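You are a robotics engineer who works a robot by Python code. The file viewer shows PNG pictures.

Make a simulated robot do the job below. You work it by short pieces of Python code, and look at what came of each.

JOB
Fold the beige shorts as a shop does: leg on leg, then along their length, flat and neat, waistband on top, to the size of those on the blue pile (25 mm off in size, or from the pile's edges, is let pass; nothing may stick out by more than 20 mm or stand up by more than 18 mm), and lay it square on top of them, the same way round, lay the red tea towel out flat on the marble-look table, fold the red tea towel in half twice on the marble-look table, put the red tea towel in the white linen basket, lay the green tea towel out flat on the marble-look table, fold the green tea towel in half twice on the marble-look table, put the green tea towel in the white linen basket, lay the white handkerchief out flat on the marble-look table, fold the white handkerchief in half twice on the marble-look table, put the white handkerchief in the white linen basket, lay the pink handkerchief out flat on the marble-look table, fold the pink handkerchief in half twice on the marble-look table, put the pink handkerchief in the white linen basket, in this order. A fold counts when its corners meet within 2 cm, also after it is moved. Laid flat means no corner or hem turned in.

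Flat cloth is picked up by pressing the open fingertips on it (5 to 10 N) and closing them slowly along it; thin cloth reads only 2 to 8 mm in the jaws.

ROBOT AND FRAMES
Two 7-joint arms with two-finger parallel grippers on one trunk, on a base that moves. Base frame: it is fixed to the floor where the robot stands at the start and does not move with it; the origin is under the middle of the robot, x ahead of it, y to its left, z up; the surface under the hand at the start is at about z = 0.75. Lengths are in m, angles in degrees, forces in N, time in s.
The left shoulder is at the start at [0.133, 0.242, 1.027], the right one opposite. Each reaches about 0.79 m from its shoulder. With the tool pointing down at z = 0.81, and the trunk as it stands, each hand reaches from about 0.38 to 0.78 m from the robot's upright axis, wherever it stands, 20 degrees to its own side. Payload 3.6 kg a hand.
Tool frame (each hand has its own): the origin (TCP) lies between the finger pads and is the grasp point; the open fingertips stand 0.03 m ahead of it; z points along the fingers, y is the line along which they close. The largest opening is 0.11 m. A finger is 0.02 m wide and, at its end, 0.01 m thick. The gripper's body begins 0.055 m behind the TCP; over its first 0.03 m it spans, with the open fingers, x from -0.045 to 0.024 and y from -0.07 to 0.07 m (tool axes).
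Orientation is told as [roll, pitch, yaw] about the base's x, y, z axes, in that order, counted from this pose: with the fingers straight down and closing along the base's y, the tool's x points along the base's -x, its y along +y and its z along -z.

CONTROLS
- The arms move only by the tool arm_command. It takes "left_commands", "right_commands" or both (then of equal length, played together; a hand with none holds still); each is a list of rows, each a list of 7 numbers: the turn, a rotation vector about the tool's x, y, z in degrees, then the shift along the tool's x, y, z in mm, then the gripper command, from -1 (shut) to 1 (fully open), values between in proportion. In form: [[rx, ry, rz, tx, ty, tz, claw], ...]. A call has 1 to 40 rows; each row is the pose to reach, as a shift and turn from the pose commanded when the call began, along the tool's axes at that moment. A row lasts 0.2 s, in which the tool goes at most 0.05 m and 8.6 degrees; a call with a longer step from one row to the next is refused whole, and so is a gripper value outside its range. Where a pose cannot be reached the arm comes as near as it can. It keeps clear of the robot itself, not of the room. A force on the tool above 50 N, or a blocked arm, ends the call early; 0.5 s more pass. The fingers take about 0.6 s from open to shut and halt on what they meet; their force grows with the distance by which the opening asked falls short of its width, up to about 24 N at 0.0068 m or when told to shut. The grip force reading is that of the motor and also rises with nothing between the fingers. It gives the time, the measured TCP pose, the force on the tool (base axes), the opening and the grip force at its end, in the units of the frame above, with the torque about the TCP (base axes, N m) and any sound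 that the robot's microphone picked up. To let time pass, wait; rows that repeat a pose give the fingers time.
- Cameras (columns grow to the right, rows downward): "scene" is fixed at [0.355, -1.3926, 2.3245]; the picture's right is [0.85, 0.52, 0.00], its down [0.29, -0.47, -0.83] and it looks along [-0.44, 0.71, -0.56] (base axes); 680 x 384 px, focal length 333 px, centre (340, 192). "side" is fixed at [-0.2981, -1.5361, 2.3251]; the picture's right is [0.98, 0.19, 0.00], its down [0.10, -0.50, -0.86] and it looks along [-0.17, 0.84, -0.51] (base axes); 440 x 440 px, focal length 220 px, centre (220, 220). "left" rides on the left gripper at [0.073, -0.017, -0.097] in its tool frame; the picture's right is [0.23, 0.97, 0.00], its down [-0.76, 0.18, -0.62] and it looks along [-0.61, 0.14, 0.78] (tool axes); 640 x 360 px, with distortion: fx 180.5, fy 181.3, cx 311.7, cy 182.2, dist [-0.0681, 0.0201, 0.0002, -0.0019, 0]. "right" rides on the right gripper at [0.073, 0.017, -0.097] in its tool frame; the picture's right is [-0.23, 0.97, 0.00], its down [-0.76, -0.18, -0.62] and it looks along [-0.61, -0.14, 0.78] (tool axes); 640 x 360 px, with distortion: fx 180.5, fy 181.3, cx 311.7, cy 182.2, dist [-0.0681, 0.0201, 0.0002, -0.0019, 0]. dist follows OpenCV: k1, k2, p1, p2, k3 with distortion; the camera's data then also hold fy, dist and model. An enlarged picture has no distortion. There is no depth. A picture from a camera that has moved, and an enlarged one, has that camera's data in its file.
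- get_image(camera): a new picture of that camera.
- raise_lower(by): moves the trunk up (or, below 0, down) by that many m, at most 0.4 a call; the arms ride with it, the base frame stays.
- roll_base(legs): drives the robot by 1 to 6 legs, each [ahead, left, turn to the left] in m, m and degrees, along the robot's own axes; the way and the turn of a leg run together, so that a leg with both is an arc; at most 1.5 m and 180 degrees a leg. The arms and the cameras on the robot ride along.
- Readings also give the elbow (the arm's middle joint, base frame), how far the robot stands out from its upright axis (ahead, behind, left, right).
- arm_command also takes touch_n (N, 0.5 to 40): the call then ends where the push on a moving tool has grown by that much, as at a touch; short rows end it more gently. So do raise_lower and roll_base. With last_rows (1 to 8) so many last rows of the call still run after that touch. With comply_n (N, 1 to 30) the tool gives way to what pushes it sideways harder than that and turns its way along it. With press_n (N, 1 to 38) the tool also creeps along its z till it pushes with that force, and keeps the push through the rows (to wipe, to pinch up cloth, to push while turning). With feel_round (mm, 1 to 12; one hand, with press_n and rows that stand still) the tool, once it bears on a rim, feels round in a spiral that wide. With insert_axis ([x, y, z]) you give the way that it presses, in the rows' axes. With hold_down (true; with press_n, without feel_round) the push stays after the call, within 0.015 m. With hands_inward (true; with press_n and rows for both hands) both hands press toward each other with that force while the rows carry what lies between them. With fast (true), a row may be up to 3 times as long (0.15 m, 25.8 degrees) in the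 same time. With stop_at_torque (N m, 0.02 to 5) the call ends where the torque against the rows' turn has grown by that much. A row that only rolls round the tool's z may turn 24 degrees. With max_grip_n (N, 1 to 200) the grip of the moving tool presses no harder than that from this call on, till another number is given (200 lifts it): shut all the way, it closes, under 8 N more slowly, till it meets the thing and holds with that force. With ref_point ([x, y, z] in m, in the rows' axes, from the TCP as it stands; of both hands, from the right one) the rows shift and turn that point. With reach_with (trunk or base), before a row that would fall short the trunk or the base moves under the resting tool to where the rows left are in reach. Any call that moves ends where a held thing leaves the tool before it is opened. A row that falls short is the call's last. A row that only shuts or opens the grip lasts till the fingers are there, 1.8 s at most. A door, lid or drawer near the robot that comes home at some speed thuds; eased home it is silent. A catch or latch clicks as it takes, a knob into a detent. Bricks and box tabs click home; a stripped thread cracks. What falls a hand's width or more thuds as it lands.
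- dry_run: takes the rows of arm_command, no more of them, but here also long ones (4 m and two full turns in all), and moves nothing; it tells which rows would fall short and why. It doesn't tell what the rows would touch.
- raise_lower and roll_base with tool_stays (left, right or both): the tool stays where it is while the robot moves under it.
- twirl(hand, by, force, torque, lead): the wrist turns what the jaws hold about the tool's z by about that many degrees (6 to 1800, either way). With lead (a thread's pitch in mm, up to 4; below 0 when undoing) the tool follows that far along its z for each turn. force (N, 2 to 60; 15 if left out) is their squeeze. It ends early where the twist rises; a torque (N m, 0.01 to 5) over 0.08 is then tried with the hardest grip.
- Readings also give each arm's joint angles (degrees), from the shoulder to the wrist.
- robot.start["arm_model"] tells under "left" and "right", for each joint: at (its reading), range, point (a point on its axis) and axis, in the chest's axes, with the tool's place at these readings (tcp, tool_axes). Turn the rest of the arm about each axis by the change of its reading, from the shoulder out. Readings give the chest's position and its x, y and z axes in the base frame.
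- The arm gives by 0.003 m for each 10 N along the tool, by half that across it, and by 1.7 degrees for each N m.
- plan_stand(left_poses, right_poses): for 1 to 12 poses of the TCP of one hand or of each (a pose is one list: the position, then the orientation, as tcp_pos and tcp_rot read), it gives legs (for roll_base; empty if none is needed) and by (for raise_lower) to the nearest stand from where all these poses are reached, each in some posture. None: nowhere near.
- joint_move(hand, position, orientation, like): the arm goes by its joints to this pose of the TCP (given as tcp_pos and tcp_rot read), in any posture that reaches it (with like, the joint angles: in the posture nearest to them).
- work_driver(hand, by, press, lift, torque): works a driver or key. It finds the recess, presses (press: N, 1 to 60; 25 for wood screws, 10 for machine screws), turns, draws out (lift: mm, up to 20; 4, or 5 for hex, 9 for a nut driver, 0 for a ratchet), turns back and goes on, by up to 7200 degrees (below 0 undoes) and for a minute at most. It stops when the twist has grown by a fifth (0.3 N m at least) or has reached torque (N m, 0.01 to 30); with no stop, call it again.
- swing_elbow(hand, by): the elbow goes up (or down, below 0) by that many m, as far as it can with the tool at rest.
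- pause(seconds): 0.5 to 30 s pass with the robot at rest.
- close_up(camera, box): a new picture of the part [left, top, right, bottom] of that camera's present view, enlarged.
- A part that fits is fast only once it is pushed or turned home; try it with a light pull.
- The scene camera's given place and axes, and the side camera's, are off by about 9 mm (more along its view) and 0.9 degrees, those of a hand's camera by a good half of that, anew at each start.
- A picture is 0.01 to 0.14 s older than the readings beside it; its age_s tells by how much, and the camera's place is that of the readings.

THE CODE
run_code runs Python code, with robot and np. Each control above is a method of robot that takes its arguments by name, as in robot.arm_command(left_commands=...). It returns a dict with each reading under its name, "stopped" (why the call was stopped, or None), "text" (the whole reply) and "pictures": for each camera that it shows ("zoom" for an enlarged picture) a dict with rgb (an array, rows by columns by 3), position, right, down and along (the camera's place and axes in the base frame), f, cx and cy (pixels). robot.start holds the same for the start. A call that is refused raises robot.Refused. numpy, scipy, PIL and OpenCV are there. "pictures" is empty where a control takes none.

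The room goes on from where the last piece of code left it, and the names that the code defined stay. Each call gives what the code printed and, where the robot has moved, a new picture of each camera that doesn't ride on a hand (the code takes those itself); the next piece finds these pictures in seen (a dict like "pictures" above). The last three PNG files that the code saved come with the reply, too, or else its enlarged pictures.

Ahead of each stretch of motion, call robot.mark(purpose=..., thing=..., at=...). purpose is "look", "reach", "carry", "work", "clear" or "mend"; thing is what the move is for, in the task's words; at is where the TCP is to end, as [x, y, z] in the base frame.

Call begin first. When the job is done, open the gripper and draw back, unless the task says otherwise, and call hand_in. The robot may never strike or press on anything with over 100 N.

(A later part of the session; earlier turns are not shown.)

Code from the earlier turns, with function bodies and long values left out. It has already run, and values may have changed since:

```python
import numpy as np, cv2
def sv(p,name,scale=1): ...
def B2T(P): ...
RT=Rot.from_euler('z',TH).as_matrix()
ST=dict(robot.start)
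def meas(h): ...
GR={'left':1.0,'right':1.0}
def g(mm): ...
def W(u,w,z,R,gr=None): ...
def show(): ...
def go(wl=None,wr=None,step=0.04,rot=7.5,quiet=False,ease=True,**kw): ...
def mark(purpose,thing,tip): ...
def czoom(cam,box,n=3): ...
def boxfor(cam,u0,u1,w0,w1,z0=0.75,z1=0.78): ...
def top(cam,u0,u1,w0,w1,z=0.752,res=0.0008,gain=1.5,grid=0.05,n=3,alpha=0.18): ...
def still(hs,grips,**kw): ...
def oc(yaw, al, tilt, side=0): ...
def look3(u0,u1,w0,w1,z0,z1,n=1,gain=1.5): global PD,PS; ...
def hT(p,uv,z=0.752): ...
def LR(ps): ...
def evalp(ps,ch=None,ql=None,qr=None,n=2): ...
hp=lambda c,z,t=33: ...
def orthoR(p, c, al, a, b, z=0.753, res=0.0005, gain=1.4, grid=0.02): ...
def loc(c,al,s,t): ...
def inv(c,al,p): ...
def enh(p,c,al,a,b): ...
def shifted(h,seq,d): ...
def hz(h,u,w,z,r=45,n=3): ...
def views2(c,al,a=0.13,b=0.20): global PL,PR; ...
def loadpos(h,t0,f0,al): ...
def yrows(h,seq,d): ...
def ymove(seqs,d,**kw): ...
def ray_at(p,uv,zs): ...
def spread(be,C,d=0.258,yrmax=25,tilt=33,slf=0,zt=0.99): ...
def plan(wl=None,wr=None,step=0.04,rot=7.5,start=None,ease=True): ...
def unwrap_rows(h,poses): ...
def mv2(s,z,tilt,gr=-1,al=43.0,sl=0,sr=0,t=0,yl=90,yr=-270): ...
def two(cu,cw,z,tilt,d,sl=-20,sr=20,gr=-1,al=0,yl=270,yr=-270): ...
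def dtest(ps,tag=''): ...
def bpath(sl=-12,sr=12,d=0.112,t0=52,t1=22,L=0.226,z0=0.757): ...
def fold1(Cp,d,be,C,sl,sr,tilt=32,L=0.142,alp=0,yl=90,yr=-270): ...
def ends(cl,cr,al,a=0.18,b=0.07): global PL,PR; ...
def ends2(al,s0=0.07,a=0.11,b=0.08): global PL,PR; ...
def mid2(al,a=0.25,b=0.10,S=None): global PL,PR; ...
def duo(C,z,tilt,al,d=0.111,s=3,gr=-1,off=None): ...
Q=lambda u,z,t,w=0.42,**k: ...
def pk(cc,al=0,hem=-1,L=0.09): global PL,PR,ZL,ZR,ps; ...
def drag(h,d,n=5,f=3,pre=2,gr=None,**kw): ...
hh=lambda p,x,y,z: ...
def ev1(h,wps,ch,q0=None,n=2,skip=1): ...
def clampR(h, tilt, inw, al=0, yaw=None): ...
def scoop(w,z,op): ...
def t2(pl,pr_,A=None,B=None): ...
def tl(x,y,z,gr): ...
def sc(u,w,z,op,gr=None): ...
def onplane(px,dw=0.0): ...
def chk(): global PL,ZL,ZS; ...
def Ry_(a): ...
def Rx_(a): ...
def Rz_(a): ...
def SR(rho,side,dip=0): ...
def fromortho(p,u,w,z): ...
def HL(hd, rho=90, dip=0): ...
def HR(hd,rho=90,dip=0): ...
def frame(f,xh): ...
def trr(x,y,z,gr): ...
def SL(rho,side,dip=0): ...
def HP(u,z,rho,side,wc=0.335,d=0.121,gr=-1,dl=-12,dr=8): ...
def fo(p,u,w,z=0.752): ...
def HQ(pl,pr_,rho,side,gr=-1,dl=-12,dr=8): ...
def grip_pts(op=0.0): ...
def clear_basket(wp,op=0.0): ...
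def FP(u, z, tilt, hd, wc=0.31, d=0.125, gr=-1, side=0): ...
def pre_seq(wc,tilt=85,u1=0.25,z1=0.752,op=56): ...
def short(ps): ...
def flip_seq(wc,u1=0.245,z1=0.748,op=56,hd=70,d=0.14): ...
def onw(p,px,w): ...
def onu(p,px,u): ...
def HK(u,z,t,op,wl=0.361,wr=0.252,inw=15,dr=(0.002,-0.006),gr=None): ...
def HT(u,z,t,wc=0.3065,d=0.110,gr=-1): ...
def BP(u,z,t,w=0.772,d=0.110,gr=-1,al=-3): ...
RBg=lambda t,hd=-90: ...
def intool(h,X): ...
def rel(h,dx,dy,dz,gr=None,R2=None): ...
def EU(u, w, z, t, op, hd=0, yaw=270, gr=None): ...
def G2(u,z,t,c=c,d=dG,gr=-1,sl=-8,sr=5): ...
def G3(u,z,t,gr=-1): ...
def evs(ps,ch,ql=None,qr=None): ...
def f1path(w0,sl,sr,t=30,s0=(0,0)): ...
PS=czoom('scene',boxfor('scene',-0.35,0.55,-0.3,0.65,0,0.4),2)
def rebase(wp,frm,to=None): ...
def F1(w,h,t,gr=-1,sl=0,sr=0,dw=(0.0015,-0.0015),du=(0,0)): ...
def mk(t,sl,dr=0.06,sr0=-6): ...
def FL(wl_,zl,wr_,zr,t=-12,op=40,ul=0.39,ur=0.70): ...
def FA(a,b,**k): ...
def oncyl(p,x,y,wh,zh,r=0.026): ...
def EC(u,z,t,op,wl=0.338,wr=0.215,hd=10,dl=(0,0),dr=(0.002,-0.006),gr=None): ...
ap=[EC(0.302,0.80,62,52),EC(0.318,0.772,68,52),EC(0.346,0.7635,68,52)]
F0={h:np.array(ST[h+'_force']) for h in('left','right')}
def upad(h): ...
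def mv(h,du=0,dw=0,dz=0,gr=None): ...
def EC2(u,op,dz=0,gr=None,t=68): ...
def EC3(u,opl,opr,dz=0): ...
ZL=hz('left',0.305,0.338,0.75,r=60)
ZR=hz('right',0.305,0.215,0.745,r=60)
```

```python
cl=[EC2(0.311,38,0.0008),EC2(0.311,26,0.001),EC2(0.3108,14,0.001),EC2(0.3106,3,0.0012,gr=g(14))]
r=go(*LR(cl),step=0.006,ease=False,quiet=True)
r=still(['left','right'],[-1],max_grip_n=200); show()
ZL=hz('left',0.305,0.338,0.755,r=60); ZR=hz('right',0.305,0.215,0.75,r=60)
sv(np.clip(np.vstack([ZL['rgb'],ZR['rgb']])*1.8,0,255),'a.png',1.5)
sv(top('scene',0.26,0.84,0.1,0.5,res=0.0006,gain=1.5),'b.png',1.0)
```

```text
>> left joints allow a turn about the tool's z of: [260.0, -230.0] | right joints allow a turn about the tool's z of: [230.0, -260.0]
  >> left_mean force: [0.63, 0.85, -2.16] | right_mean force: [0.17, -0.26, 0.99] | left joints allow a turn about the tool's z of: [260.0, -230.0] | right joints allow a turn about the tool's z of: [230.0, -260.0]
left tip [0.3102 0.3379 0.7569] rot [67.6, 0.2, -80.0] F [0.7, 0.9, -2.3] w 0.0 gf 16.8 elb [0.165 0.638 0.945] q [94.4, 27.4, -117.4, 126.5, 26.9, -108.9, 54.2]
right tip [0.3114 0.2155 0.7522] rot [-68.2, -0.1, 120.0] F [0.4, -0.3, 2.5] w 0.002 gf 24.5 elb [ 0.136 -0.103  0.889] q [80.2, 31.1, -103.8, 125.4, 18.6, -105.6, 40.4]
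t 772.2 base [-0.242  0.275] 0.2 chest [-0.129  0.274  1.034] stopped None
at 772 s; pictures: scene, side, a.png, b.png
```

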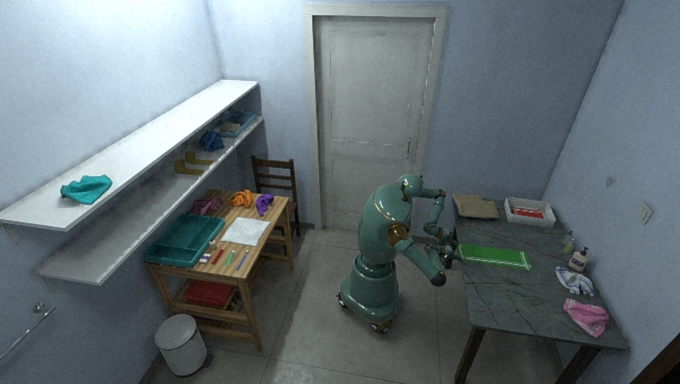

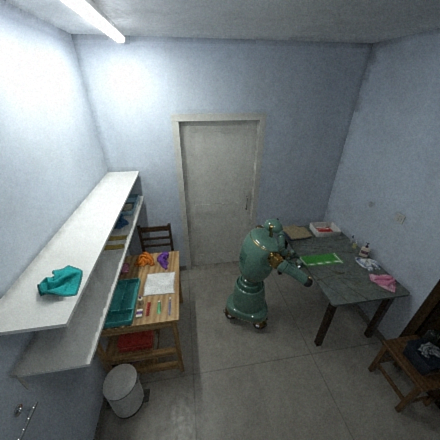

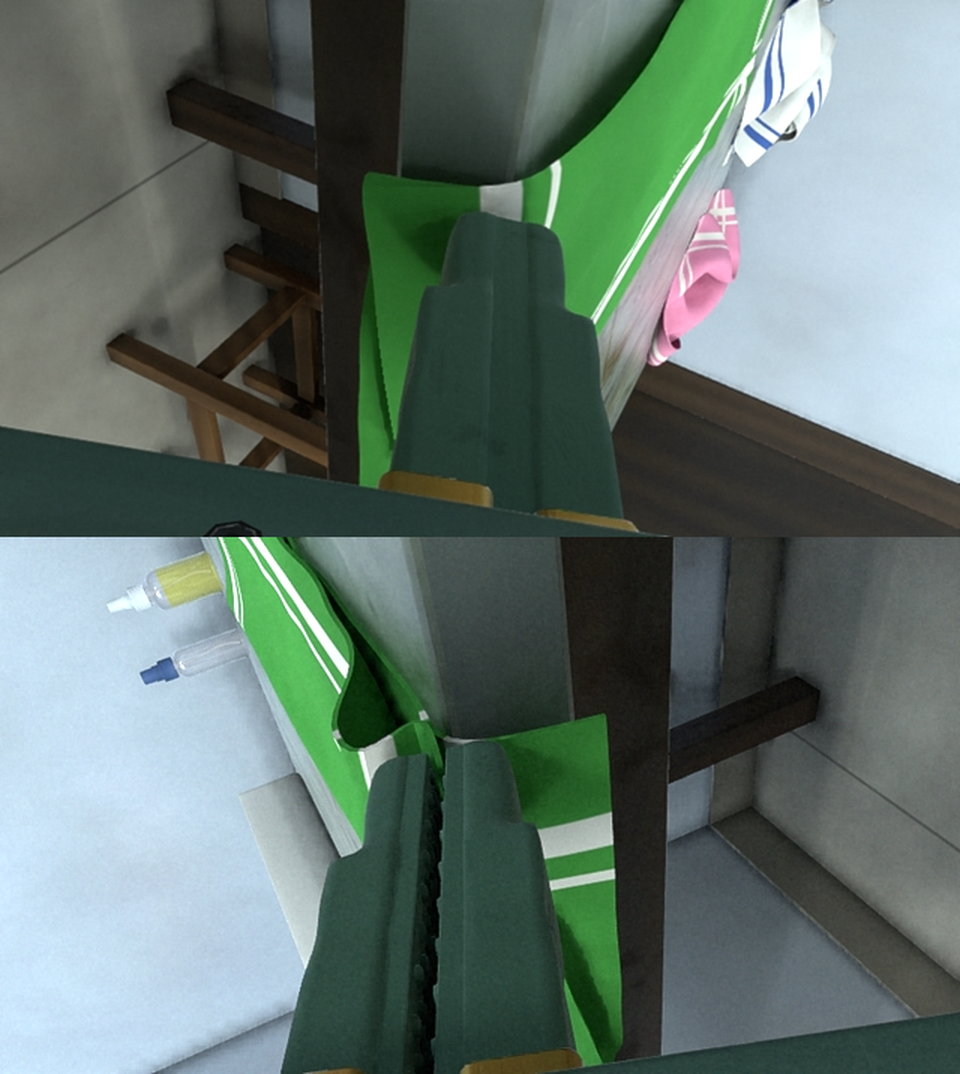

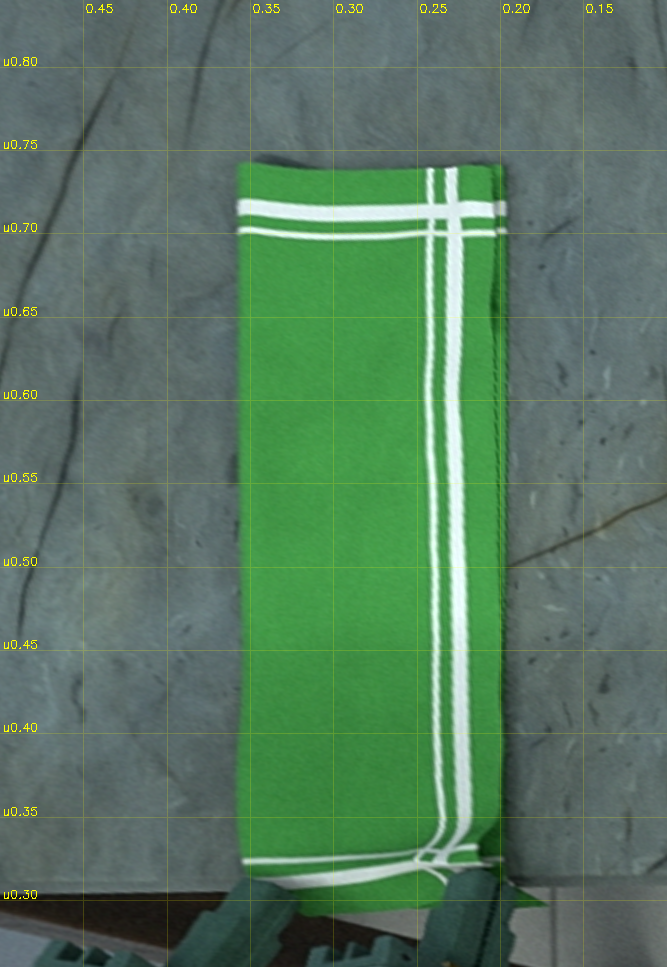

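```python
mark('mend','green tea towel',(0.53,0.28,0.76))
r=still(['right'],[g(26)])
L_=[W(0.298,0.338,0.775,oc(270,-10,64),-1),W(0.33,0.33,0.825,oc(270,-15,50),-1),W(0.47,0.295,0.815,oc(270,-20,36),-1),W(0.525,0.28,0.768,oc(270,-20,33),-1)]
R_=[W(0.295,0.213,0.754,oc(-270,10,68),g(30)),W(0.285,0.20,0.756,oc(-270,11,70),g(32)),W(0.28,0.19,0.756,oc(-270,12,72),g(34)),W(0.28,0.19,0.756,oc(-270,12,72),g(34))]
print(evalp(list(zip(L_,R_)),n=3)); s=short(list(zip(L_,R_))+[(W(0.545,0.28,0.757,oc(270,-20,33),-1),R_[-1])]); print(s)
```

```text
>> left_mean force: [0.64, 0.87, -2.16] | right_mean force: [0.15, -0.35, 0.63] | right joints allow a turn about the tool's z of: [230.0, -260.0]
 l e0.000/0 marg [58, 28, 31, 13, 76, 53, 118] minelbz 0.95 r e0.000/0 marg [90, 54, 38, 12, 145, 55, 129] minelbz 0.88 gap 0.156
(10, '--', 'every row is in reach')
at 773 s; pictures: scene, side
```

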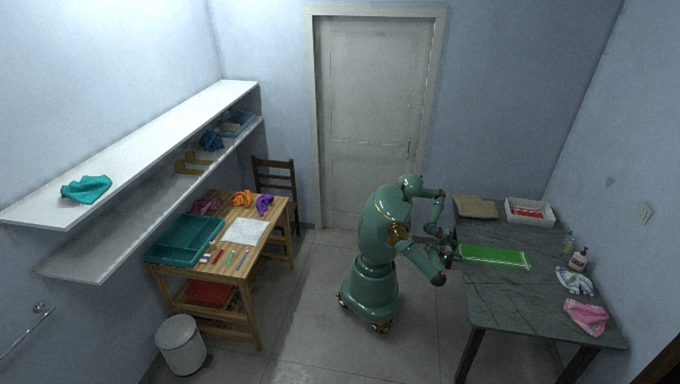

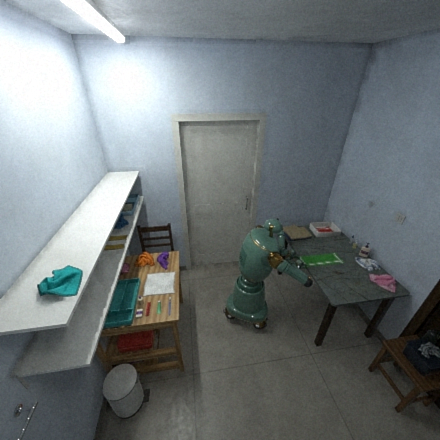

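```python
r=go(L_,R_,step=0.035,quiet=True)
F0=np.array(ST['left_force'])
r=go([mv('left',dz=-10)],None,step=0.0025,ease=False,touch_n=2.0); print(F0)
ZR=hz('right',0.31,0.225,0.745,r=50)
sv(np.clip(ZR['rgb']*1.9,0,255),'a.png',2)
sv(top('scene',0.26,0.84,0.1,0.5,res=0.0006,gain=1.5),'b.png',1.0)
```

```text
>> left joints allow a turn about the tool's z of: [130.0, -210.0] | right joints allow a turn about the tool's z of: [240.0, -260.0]
  >> left joints allow a turn about the tool's z of: [130.0, -210.0] | stopped in row 5 (left hand): the force on the tool changed by as much as was asked; the commanded pose now lies on the row's line, as far along as the tool got
left tip [0.5257 0.2793 0.7626] rot [33.2, -0.2, -90.1] F [0.2, 1.0, -0.3] w 0.0 gf 16.5 elb [0.2   0.512 0.996] q [103.3, 4.4, -98.2, 52.4, 88.5, -60.2, -37.9]
right tip [0.2803 0.1898 0.7559] rot [-72.2, 0.0, 122.0] F [0.0, -0.4, -0.9] w 0.0339 gf 0.1 elb [ 0.114 -0.133  0.886] q [77.9, 37.3, -108.3, 132.1, 8.3, -106.4, 41.9]
t 777.0 base [-0.242  0.275] 0.2 chest [-0.129  0.274  1.034] stopped stopped in row 5 (left hand): the force on the tool changed by as much as was asked; the commanded pose now lies on the row's line, as far along as the tool got
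[-0.2  0.7 -0.7]
at 777 s; pictures: scene, side, a.png, b.png
```

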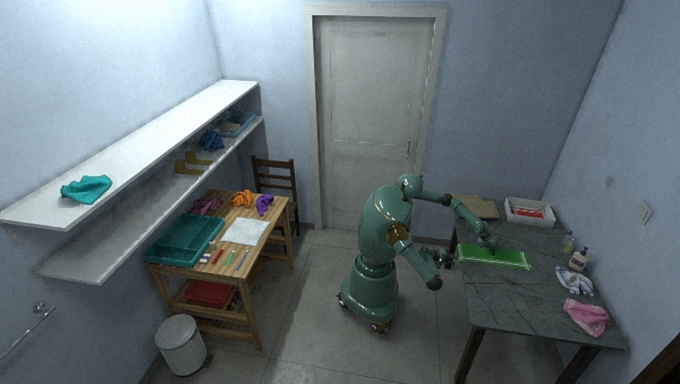

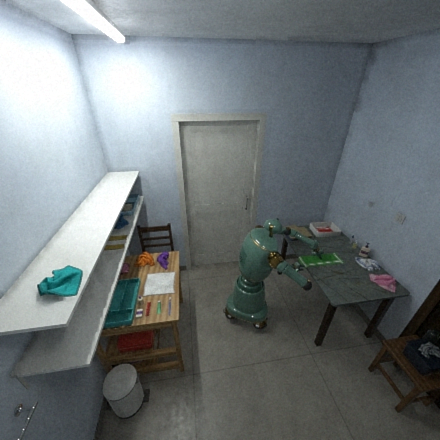

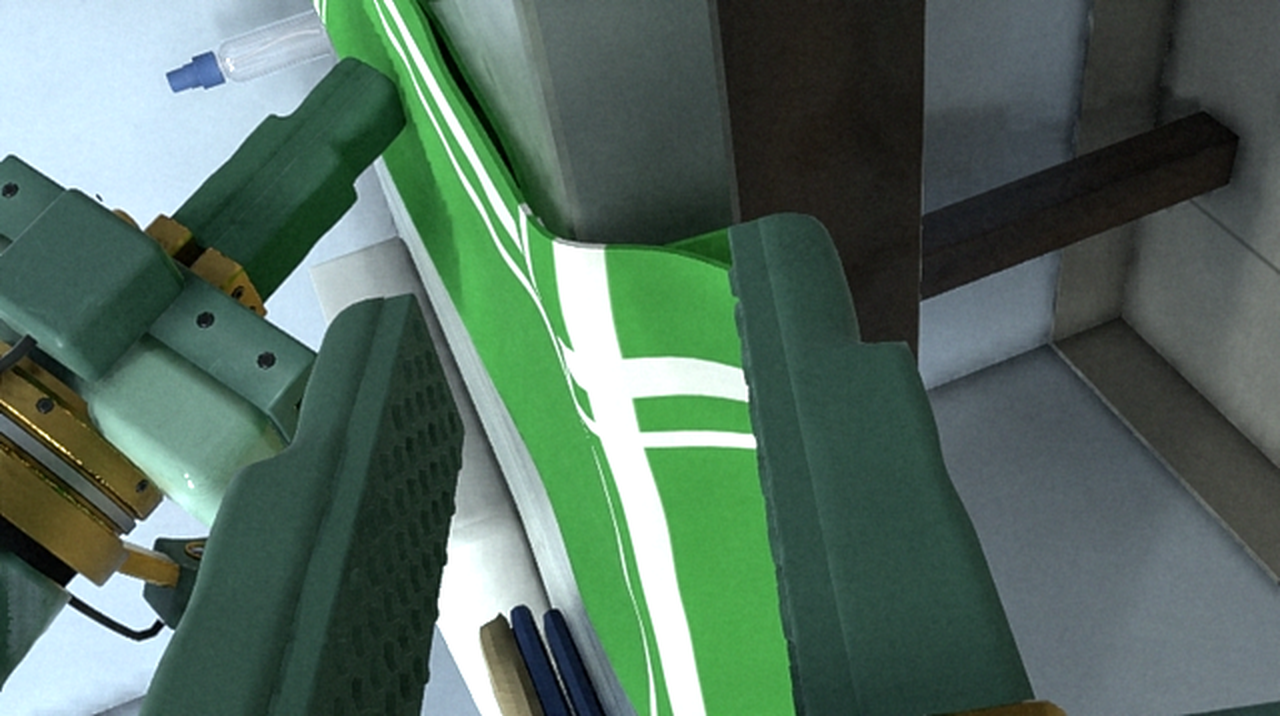

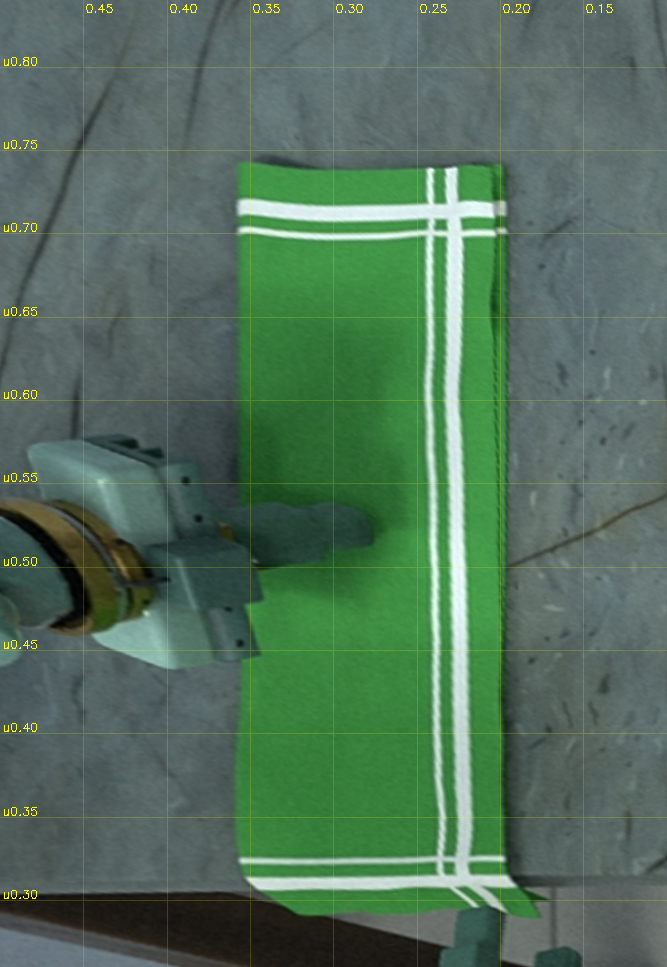

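```python
r=go([mv('left',du=1,dz=-0.8),mv('left',du=13,dz=-0.8)],None,step=0.004)
ZR=hz('right',0.31,0.225,0.745,r=50)
sv(np.clip(ZR['rgb']*1.9,0,255),'a.png',2)
sv(top('scene',0.26,0.84,0.1,0.5,res=0.0006,gain=1.5),'b.png',1.0)
```

```text
>> left joints allow a turn about the tool's z of: [120.0, -210.0]
left tip [0.5385 0.28   0.7621] rot [33.2, -0.3, -90.1] F [-0.8, 0.5, 1.9] w 0.0 gf 17.0 elb [0.199 0.497 0.992] q [102.3, 1.7, -96.4, 45.1, 90.4, -59.7, -43.7]
right tip [0.2802 0.1897 0.756 ] rot [-72.2, 0.0, 122.0] F [0.1, -0.4, -0.9] w 0.0339 gf 0.1 elb [ 0.114 -0.133  0.886] q [77.9, 37.3, -108.3, 132.0, 8.3, -106.4, 41.9]
t 778.2 base [-0.242  0.275] 0.2 chest [-0.129  0.274  1.034] stopped None
at 778 s; pictures: scene, side, a.png, b.png
```

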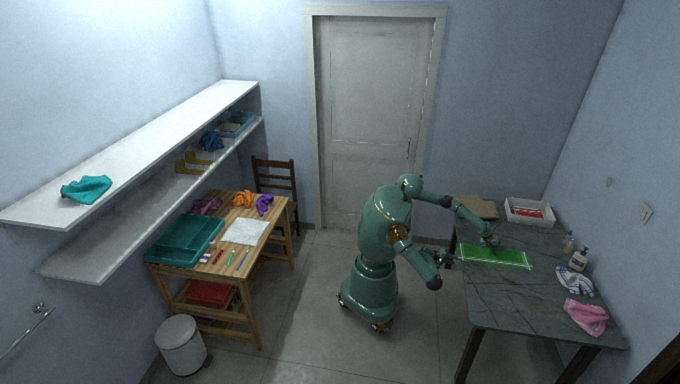

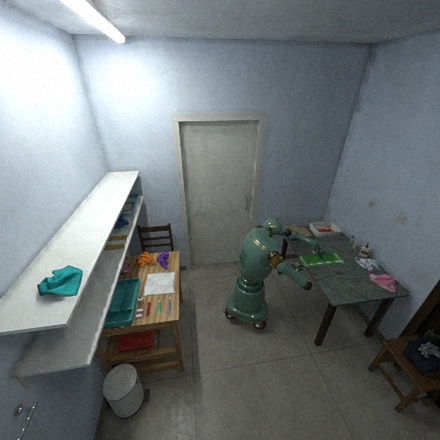

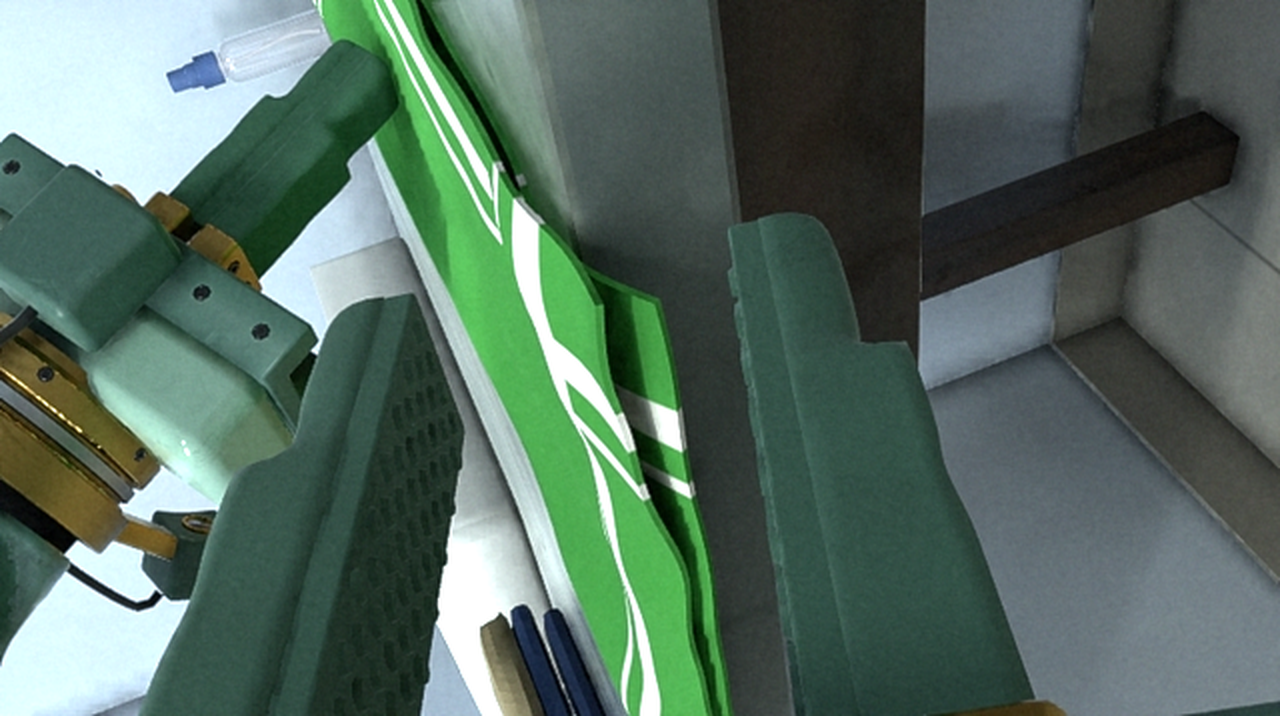

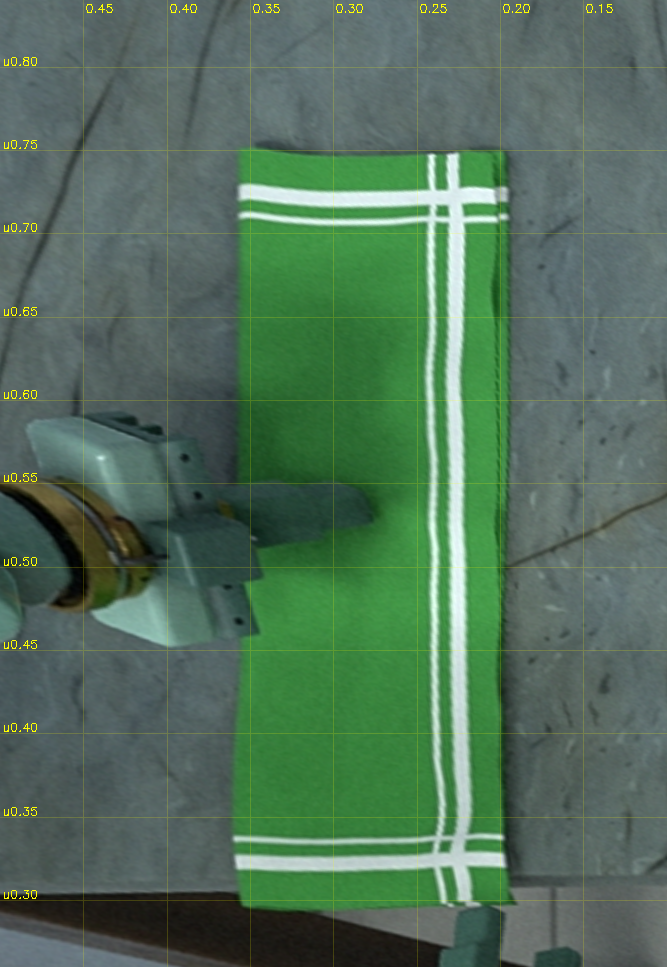

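```python
def CL(u,op,t=80,wl=0.339,wr=0.215,hd=8,dz=0,gr=None):
    gg=g(op) if gr is None else gr
    return (W(u,wl,0.7572+dz,oc(270,-hd,t),gg),W(u+0.0015,wr,0.7508+dz,oc(-270,hd,t),gg))
L_=[mv('left',du=-5,dz=25),W(0.42,0.31,0.835,oc(270,-18,42),g(15)),W(0.30,0.335,0.82,oc(270,-12,62),g(36)),CL(0.278,44,76,dz=0.006)[0],CL(0.29,44)[0],CL(0.3105,44)[0]]
rr=W(0.28,0.19,0.756,oc(-270,12,72),g(34))
R_=[rr,rr,W(0.28,0.195,0.754,oc(-270,11,74),g(38)),CL(0.28,44,78,wr=0.21)[1],CL(0.29,44)[1],CL(0.3105,44)[1]]
s=short(list(zip(L_,R_))); print(s,evalp(list(zip(L_,R_)),n=3))
if s[1]=='--':
    mark('reach','green tea towel',(0.311,0.277,0.755))
    r=go(L_,R_,step=0.03)
    ZL=hz('left',0.305,0.338,0.755,r=60); ZR=hz('right',0.305,0.215,0.75,r=60)
    sv(np.clip(np.vstack([ZL['rgb'],ZR['rgb']])*1.8,0,255),'a.png',1.5)
```

```text
(12, '--', 'every row is in reach')  l e0.000/0 marg [58, 25, 30, 9, 72, 42, 114] minelbz 0.89 r e0.000/0 marg [92, 52, 39, 12, 155, 50, 126] minelbz 0.85 gap 0.151
  >> left joints allow a turn about the tool's z of: [270.0, -220.0] | right joints allow a turn about the tool's z of: [220.0, -270.0]
left tip [0.31   0.3382 0.7574] rot [80.2, 0.2, -78.0] F [0.8, 0.9, -2.9] w 0.043 gf 0.0 elb [0.162 0.621 0.919] q [89.6, 23.9, -122.2, 121.4, 16.7, -120.2, 64.5]
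right tip [0.3118 0.2151 0.7506] rot [-79.9, 0.0, 118.2] F [0.0, -0.3, -1.0] w 0.0431 gf 0.0 elb [ 0.123 -0.095  0.862] q [74.2, 29.3, -106.2, 120.1, 2.0, -108.9, 45.5]
t 781.4 base [-0.242  0.275] 0.2 chest [-0.129  0.274  1.035] stopped None
at 781 s; pictures: scene, side, a.png
```

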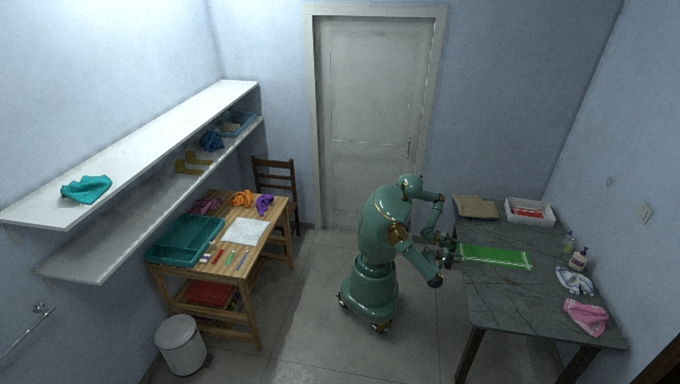

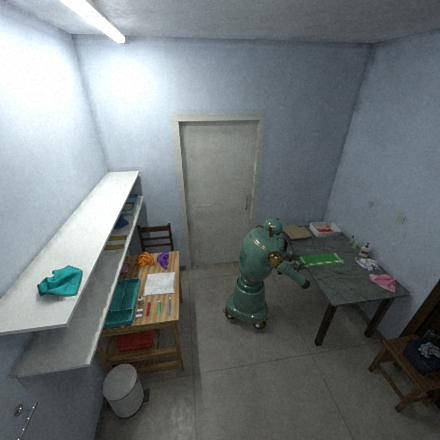

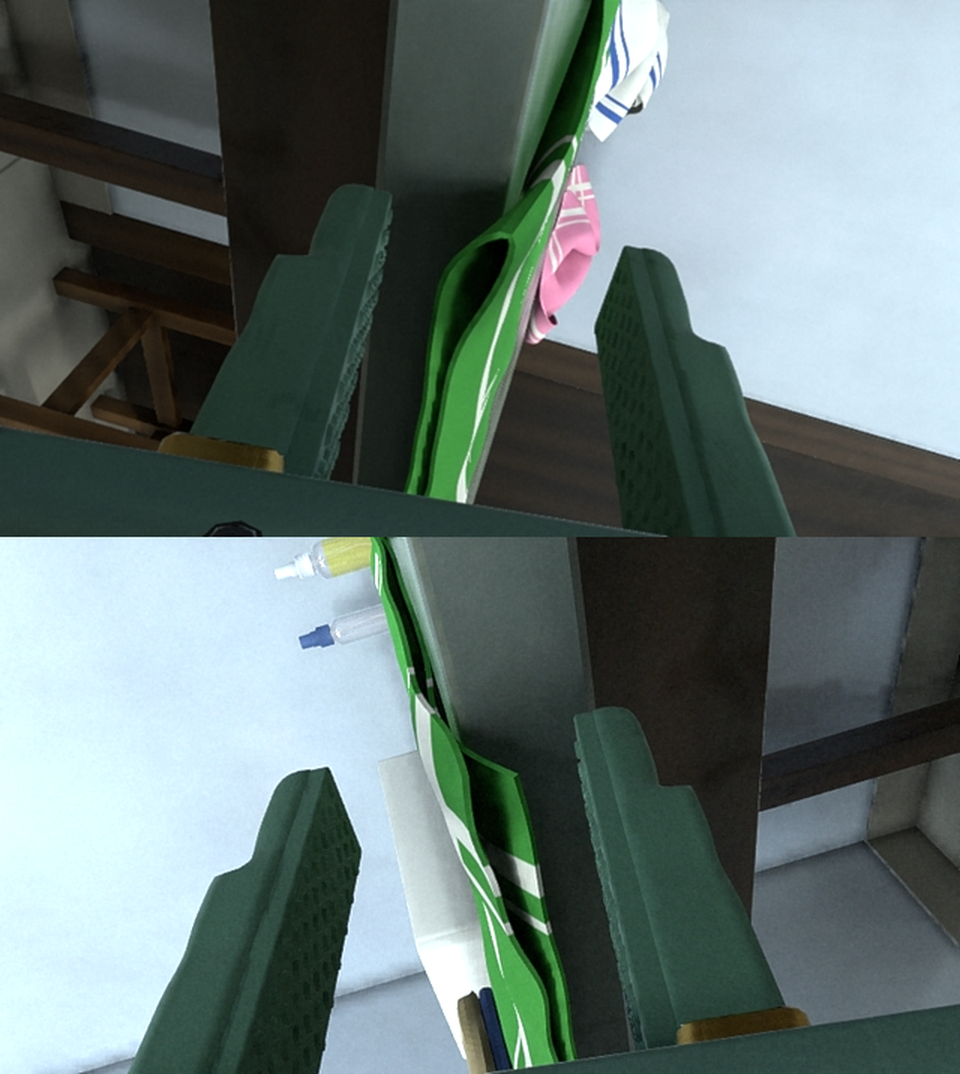

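```python
r=still(['left','right'],[g(32),g(22),g(14),-1]); show()
ZL=hz('left',0.305,0.338,0.755,r=45); ZR=hz('right',0.305,0.215,0.75,r=45)
sv(np.clip(np.vstack([ZL['rgb'],ZR['rgb']])*1.8,0,255),'a.png',1.5)
ps=czoom('scene',boxfor('scene',0.27,0.38,0.17,0.38),3); sv(np.clip(ps['rgb']*1.7,0,255),'b.png',2)
```

```text
>> left_mean force: [0.87, 0.63, -2.86] | right_mean force: [0.1, -0.36, -0.78] | left joints allow a turn about the tool's z of: [270.0, -220.0] | right joints allow a turn about the tool's z of: [220.0, -270.0]
left tip [0.3103 0.3384 0.7578] rot [80.0, 0.1, -78.0] F [0.9, 0.8, -2.8] w 0.0027 gf 24.4 elb [0.162 0.622 0.919] q [89.6, 24.1, -122.0, 121.6, 16.8, -120.0, 64.3]
right tip [0.3122 0.2146 0.7509] rot [-79.8, 0.0, 118.2] F [-0.1, -0.5, -0.6] w 0.0027 gf 23.8 elb [ 0.123 -0.096  0.862] q [74.3, 29.4, -106.1, 120.2, 2.2, -108.7, 45.4]
t 783.2 base [-0.242  0.275] 0.2 chest [-0.129  0.274  1.035] stopped None
at 783 s; pictures: scene, side, a.png, b.png
```

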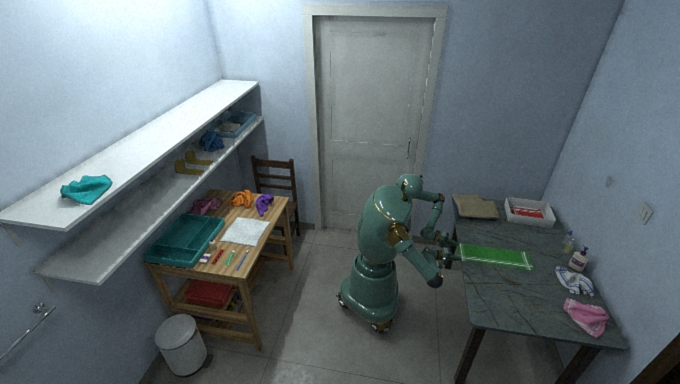

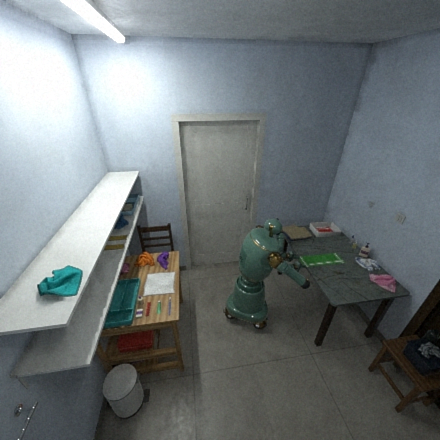

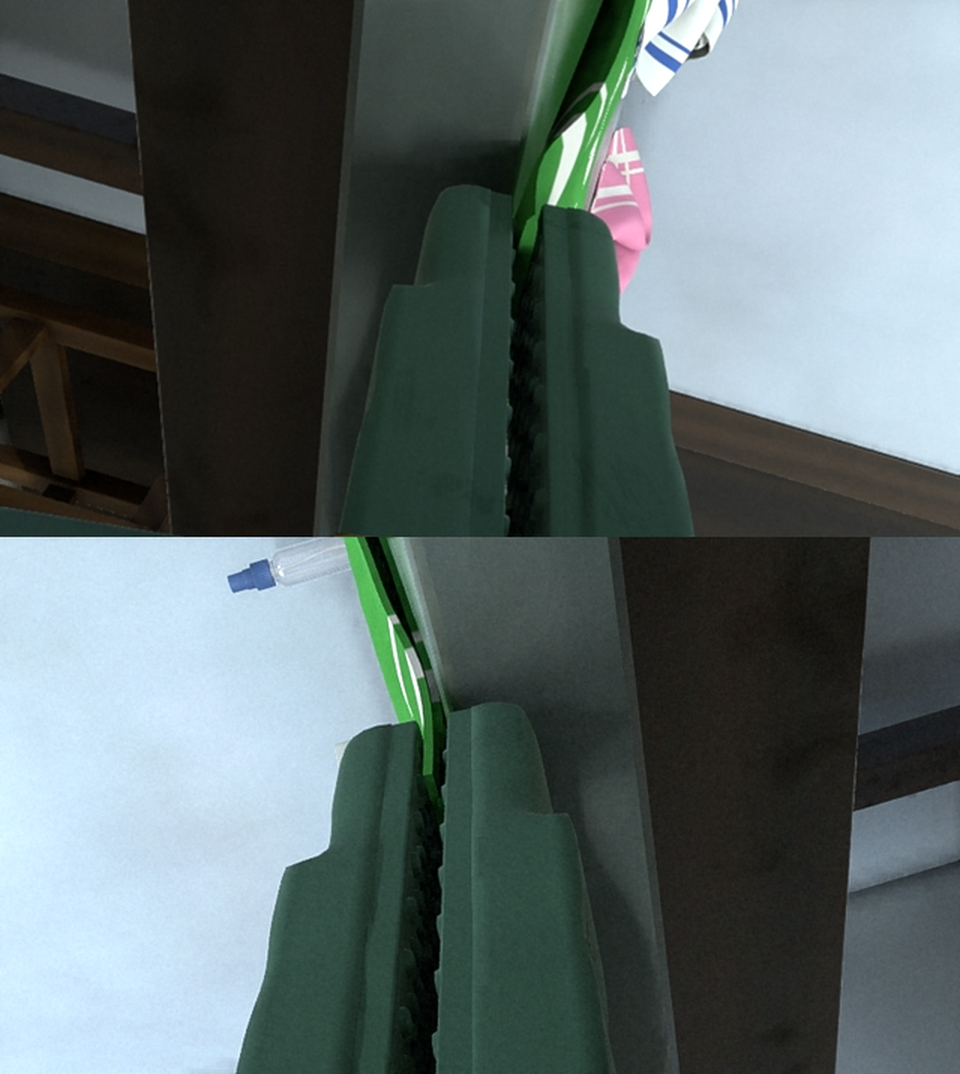

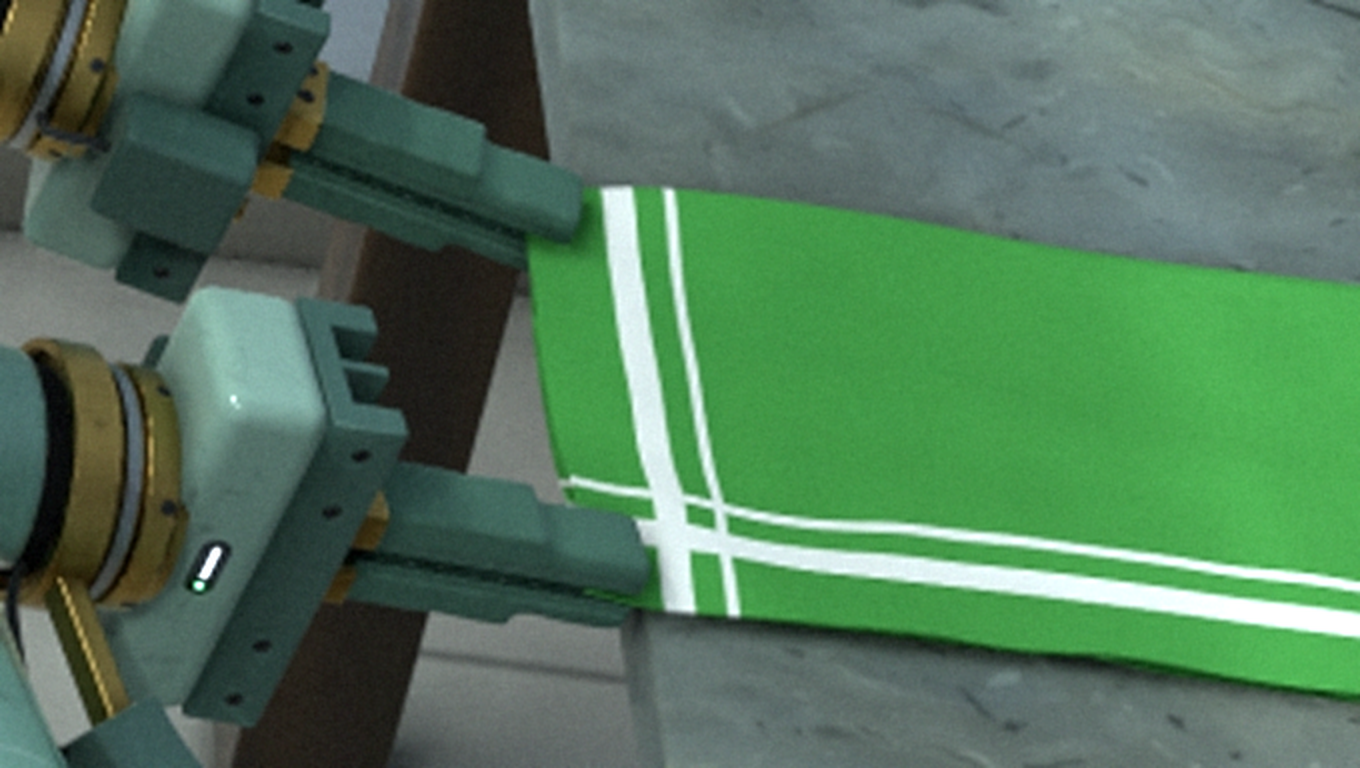

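```python
def S2(u,z,t,wc=0.2765,d=0.124,s=9,gr=-1,al=0,du=0.0):
    return (W(u-0.001+du,wc+d/2,z+0.003,oc(270,al,t,-s),gr),W(u+0.001-du,wc-d/2,z-0.003,oc(-270,al,t,s),gr))
up=[S2(0.309,0.775,78),S2(0.33,0.83,72),S2(0.37,0.95,60),S2(0.36,1.10,52),S2(0.31,1.22,48),S2(0.27,1.225,43)]
on=[S2(0.27,1.165,36),S2(0.33,1.135,42),S2(0.45,1.07,52),S2(0.55,1.0,60),S2(0.60,0.965,62)]
bk=[S2(0.55,0.955,60),S2(0.47,0.91,58),S2(0.40,0.84,58),S2(0.36,0.79,60),S2(0.345,0.772,62)]
print(evalp(up+on+bk,n=2)); print(short(up+on)); print(short(up+on+bk))
```

```text
l e0.000/0 marg [15, 38, 26, 13, 25, 45, 108] minelbz 0.92 r e0.000/0 marg [21, 37, 42, 14, 25, 37, 127] minelbz 0.87 gap 0.153
(26, '--', 'every row is in reach')
(34, '--', 'every row is in reach')
at 783 s; pictures: scene, side
```

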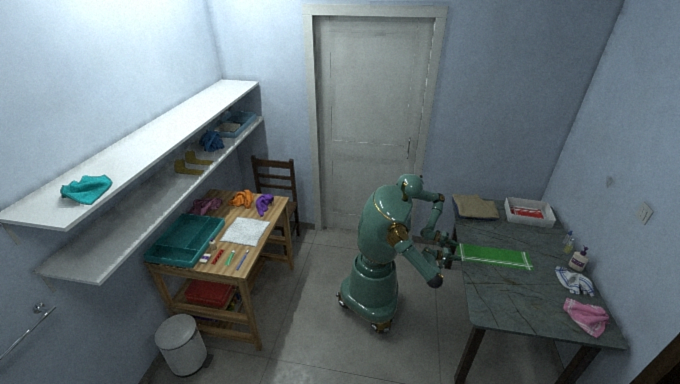

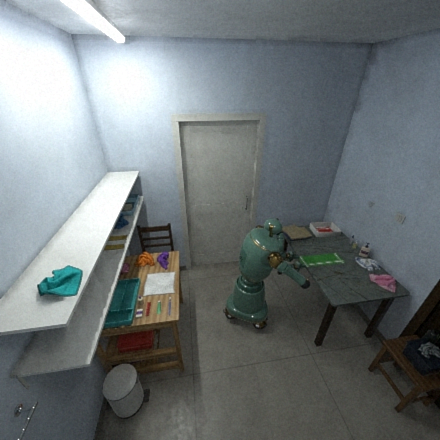

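```python
on=[S2(0.27,1.165,36),S2(0.33,1.135,42),S2(0.45,1.07,52),S2(0.56,1.0,60),S2(0.63,0.965,63)]
s=short(up+on); print(s)
if s[1]=='--':
    mark('work','green tea towel',(0.63,0.2765,0.965))
    r=go(*LR(up),step=0.035,quiet=True)
    look3(0.15,0.45,0.15,0.4,0.72,1.26)
    show()
```

```text
(27, '--', 'every row is in reach')
  >> left joints allow a turn about the tool's z of: [220.0, -160.0] | right joints allow a turn about the tool's z of: [160.0, -220.0]
left tip [0.2687 0.3381 1.2268] rot [43.5, -6.6, -76.3] F [0.4, 1.0, -1.2] w 0.0027 gf 23.9 elb [0.078 0.626 1.252] q [157.2, 25.6, -78.5, 94.7, 138.3, -116.2, 19.4]
right tip [0.2689 0.2148 1.2213] rot [-43.5, -6.4, 115.8] F [0.0, 0.0, -0.9] w 0.0027 gf 24.0 elb [ 0.109 -0.064  1.229] q [149.0, 23.3, -68.0, 95.8, 138.8, -129.3, 29.7]
t 787.2 base [-0.242  0.275] 0.2 chest [-0.129  0.274  1.034] stopped None
at 788 s; pictures: scene, side, a.png, b.png
```

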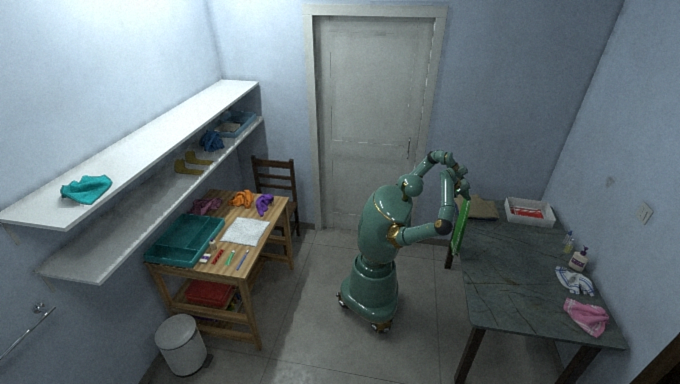

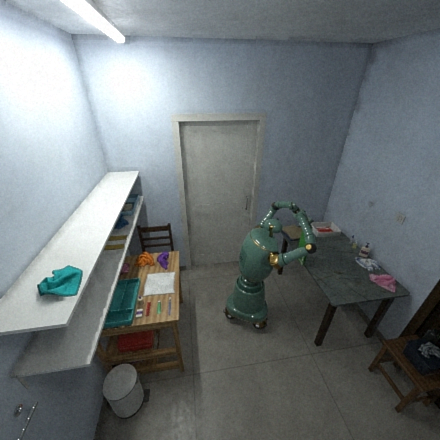

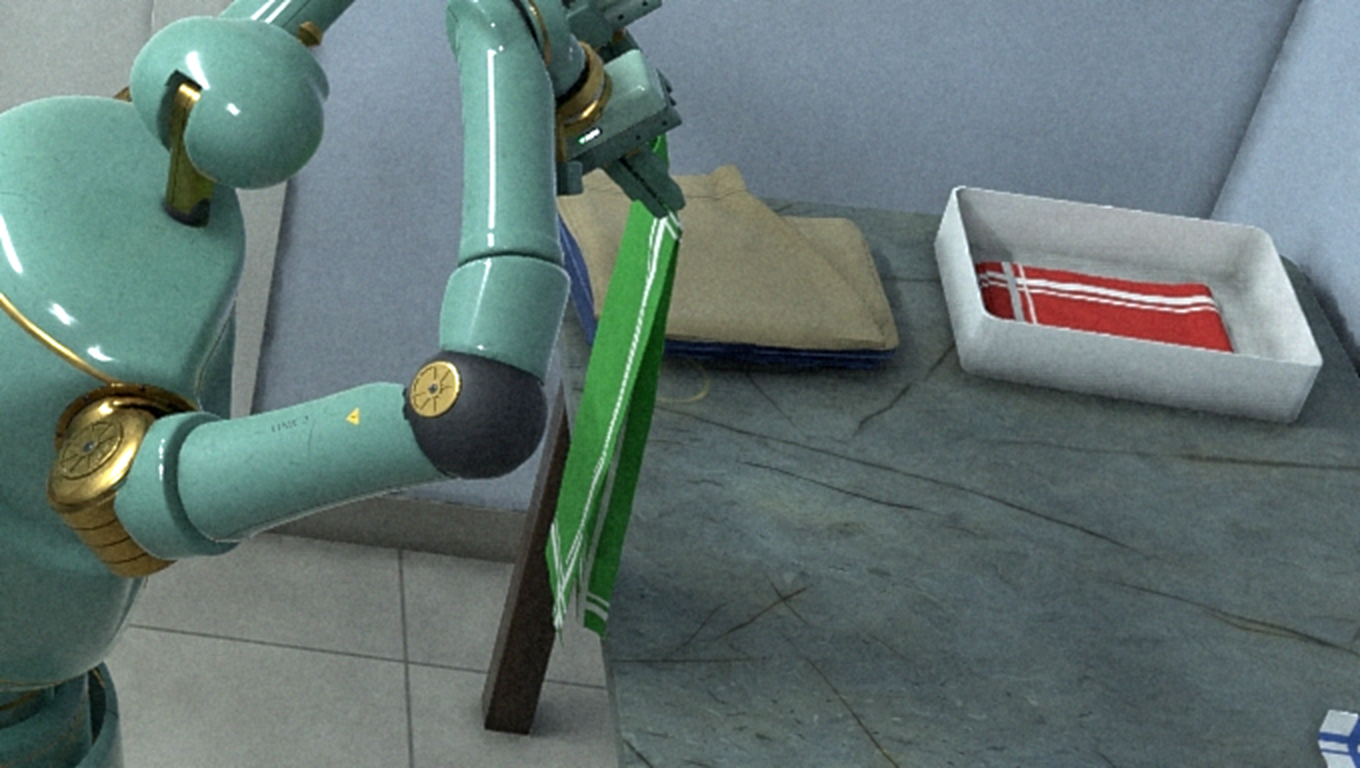

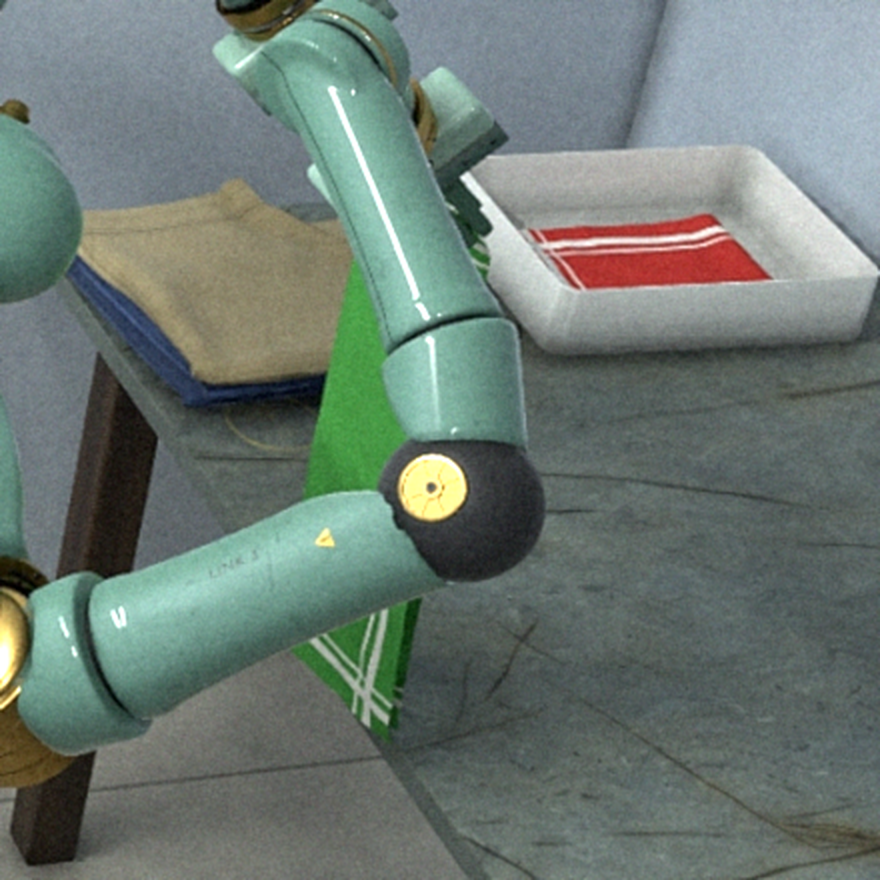

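```python
look3(0.22,0.34,0.17,0.38,0.76,0.84,n=2)
print(np.round(hT(PS,(680,384),0.785),3))
```

```text
[0.288 0.285 0.785]
at 789 s; pictures: a.png, b.png
```

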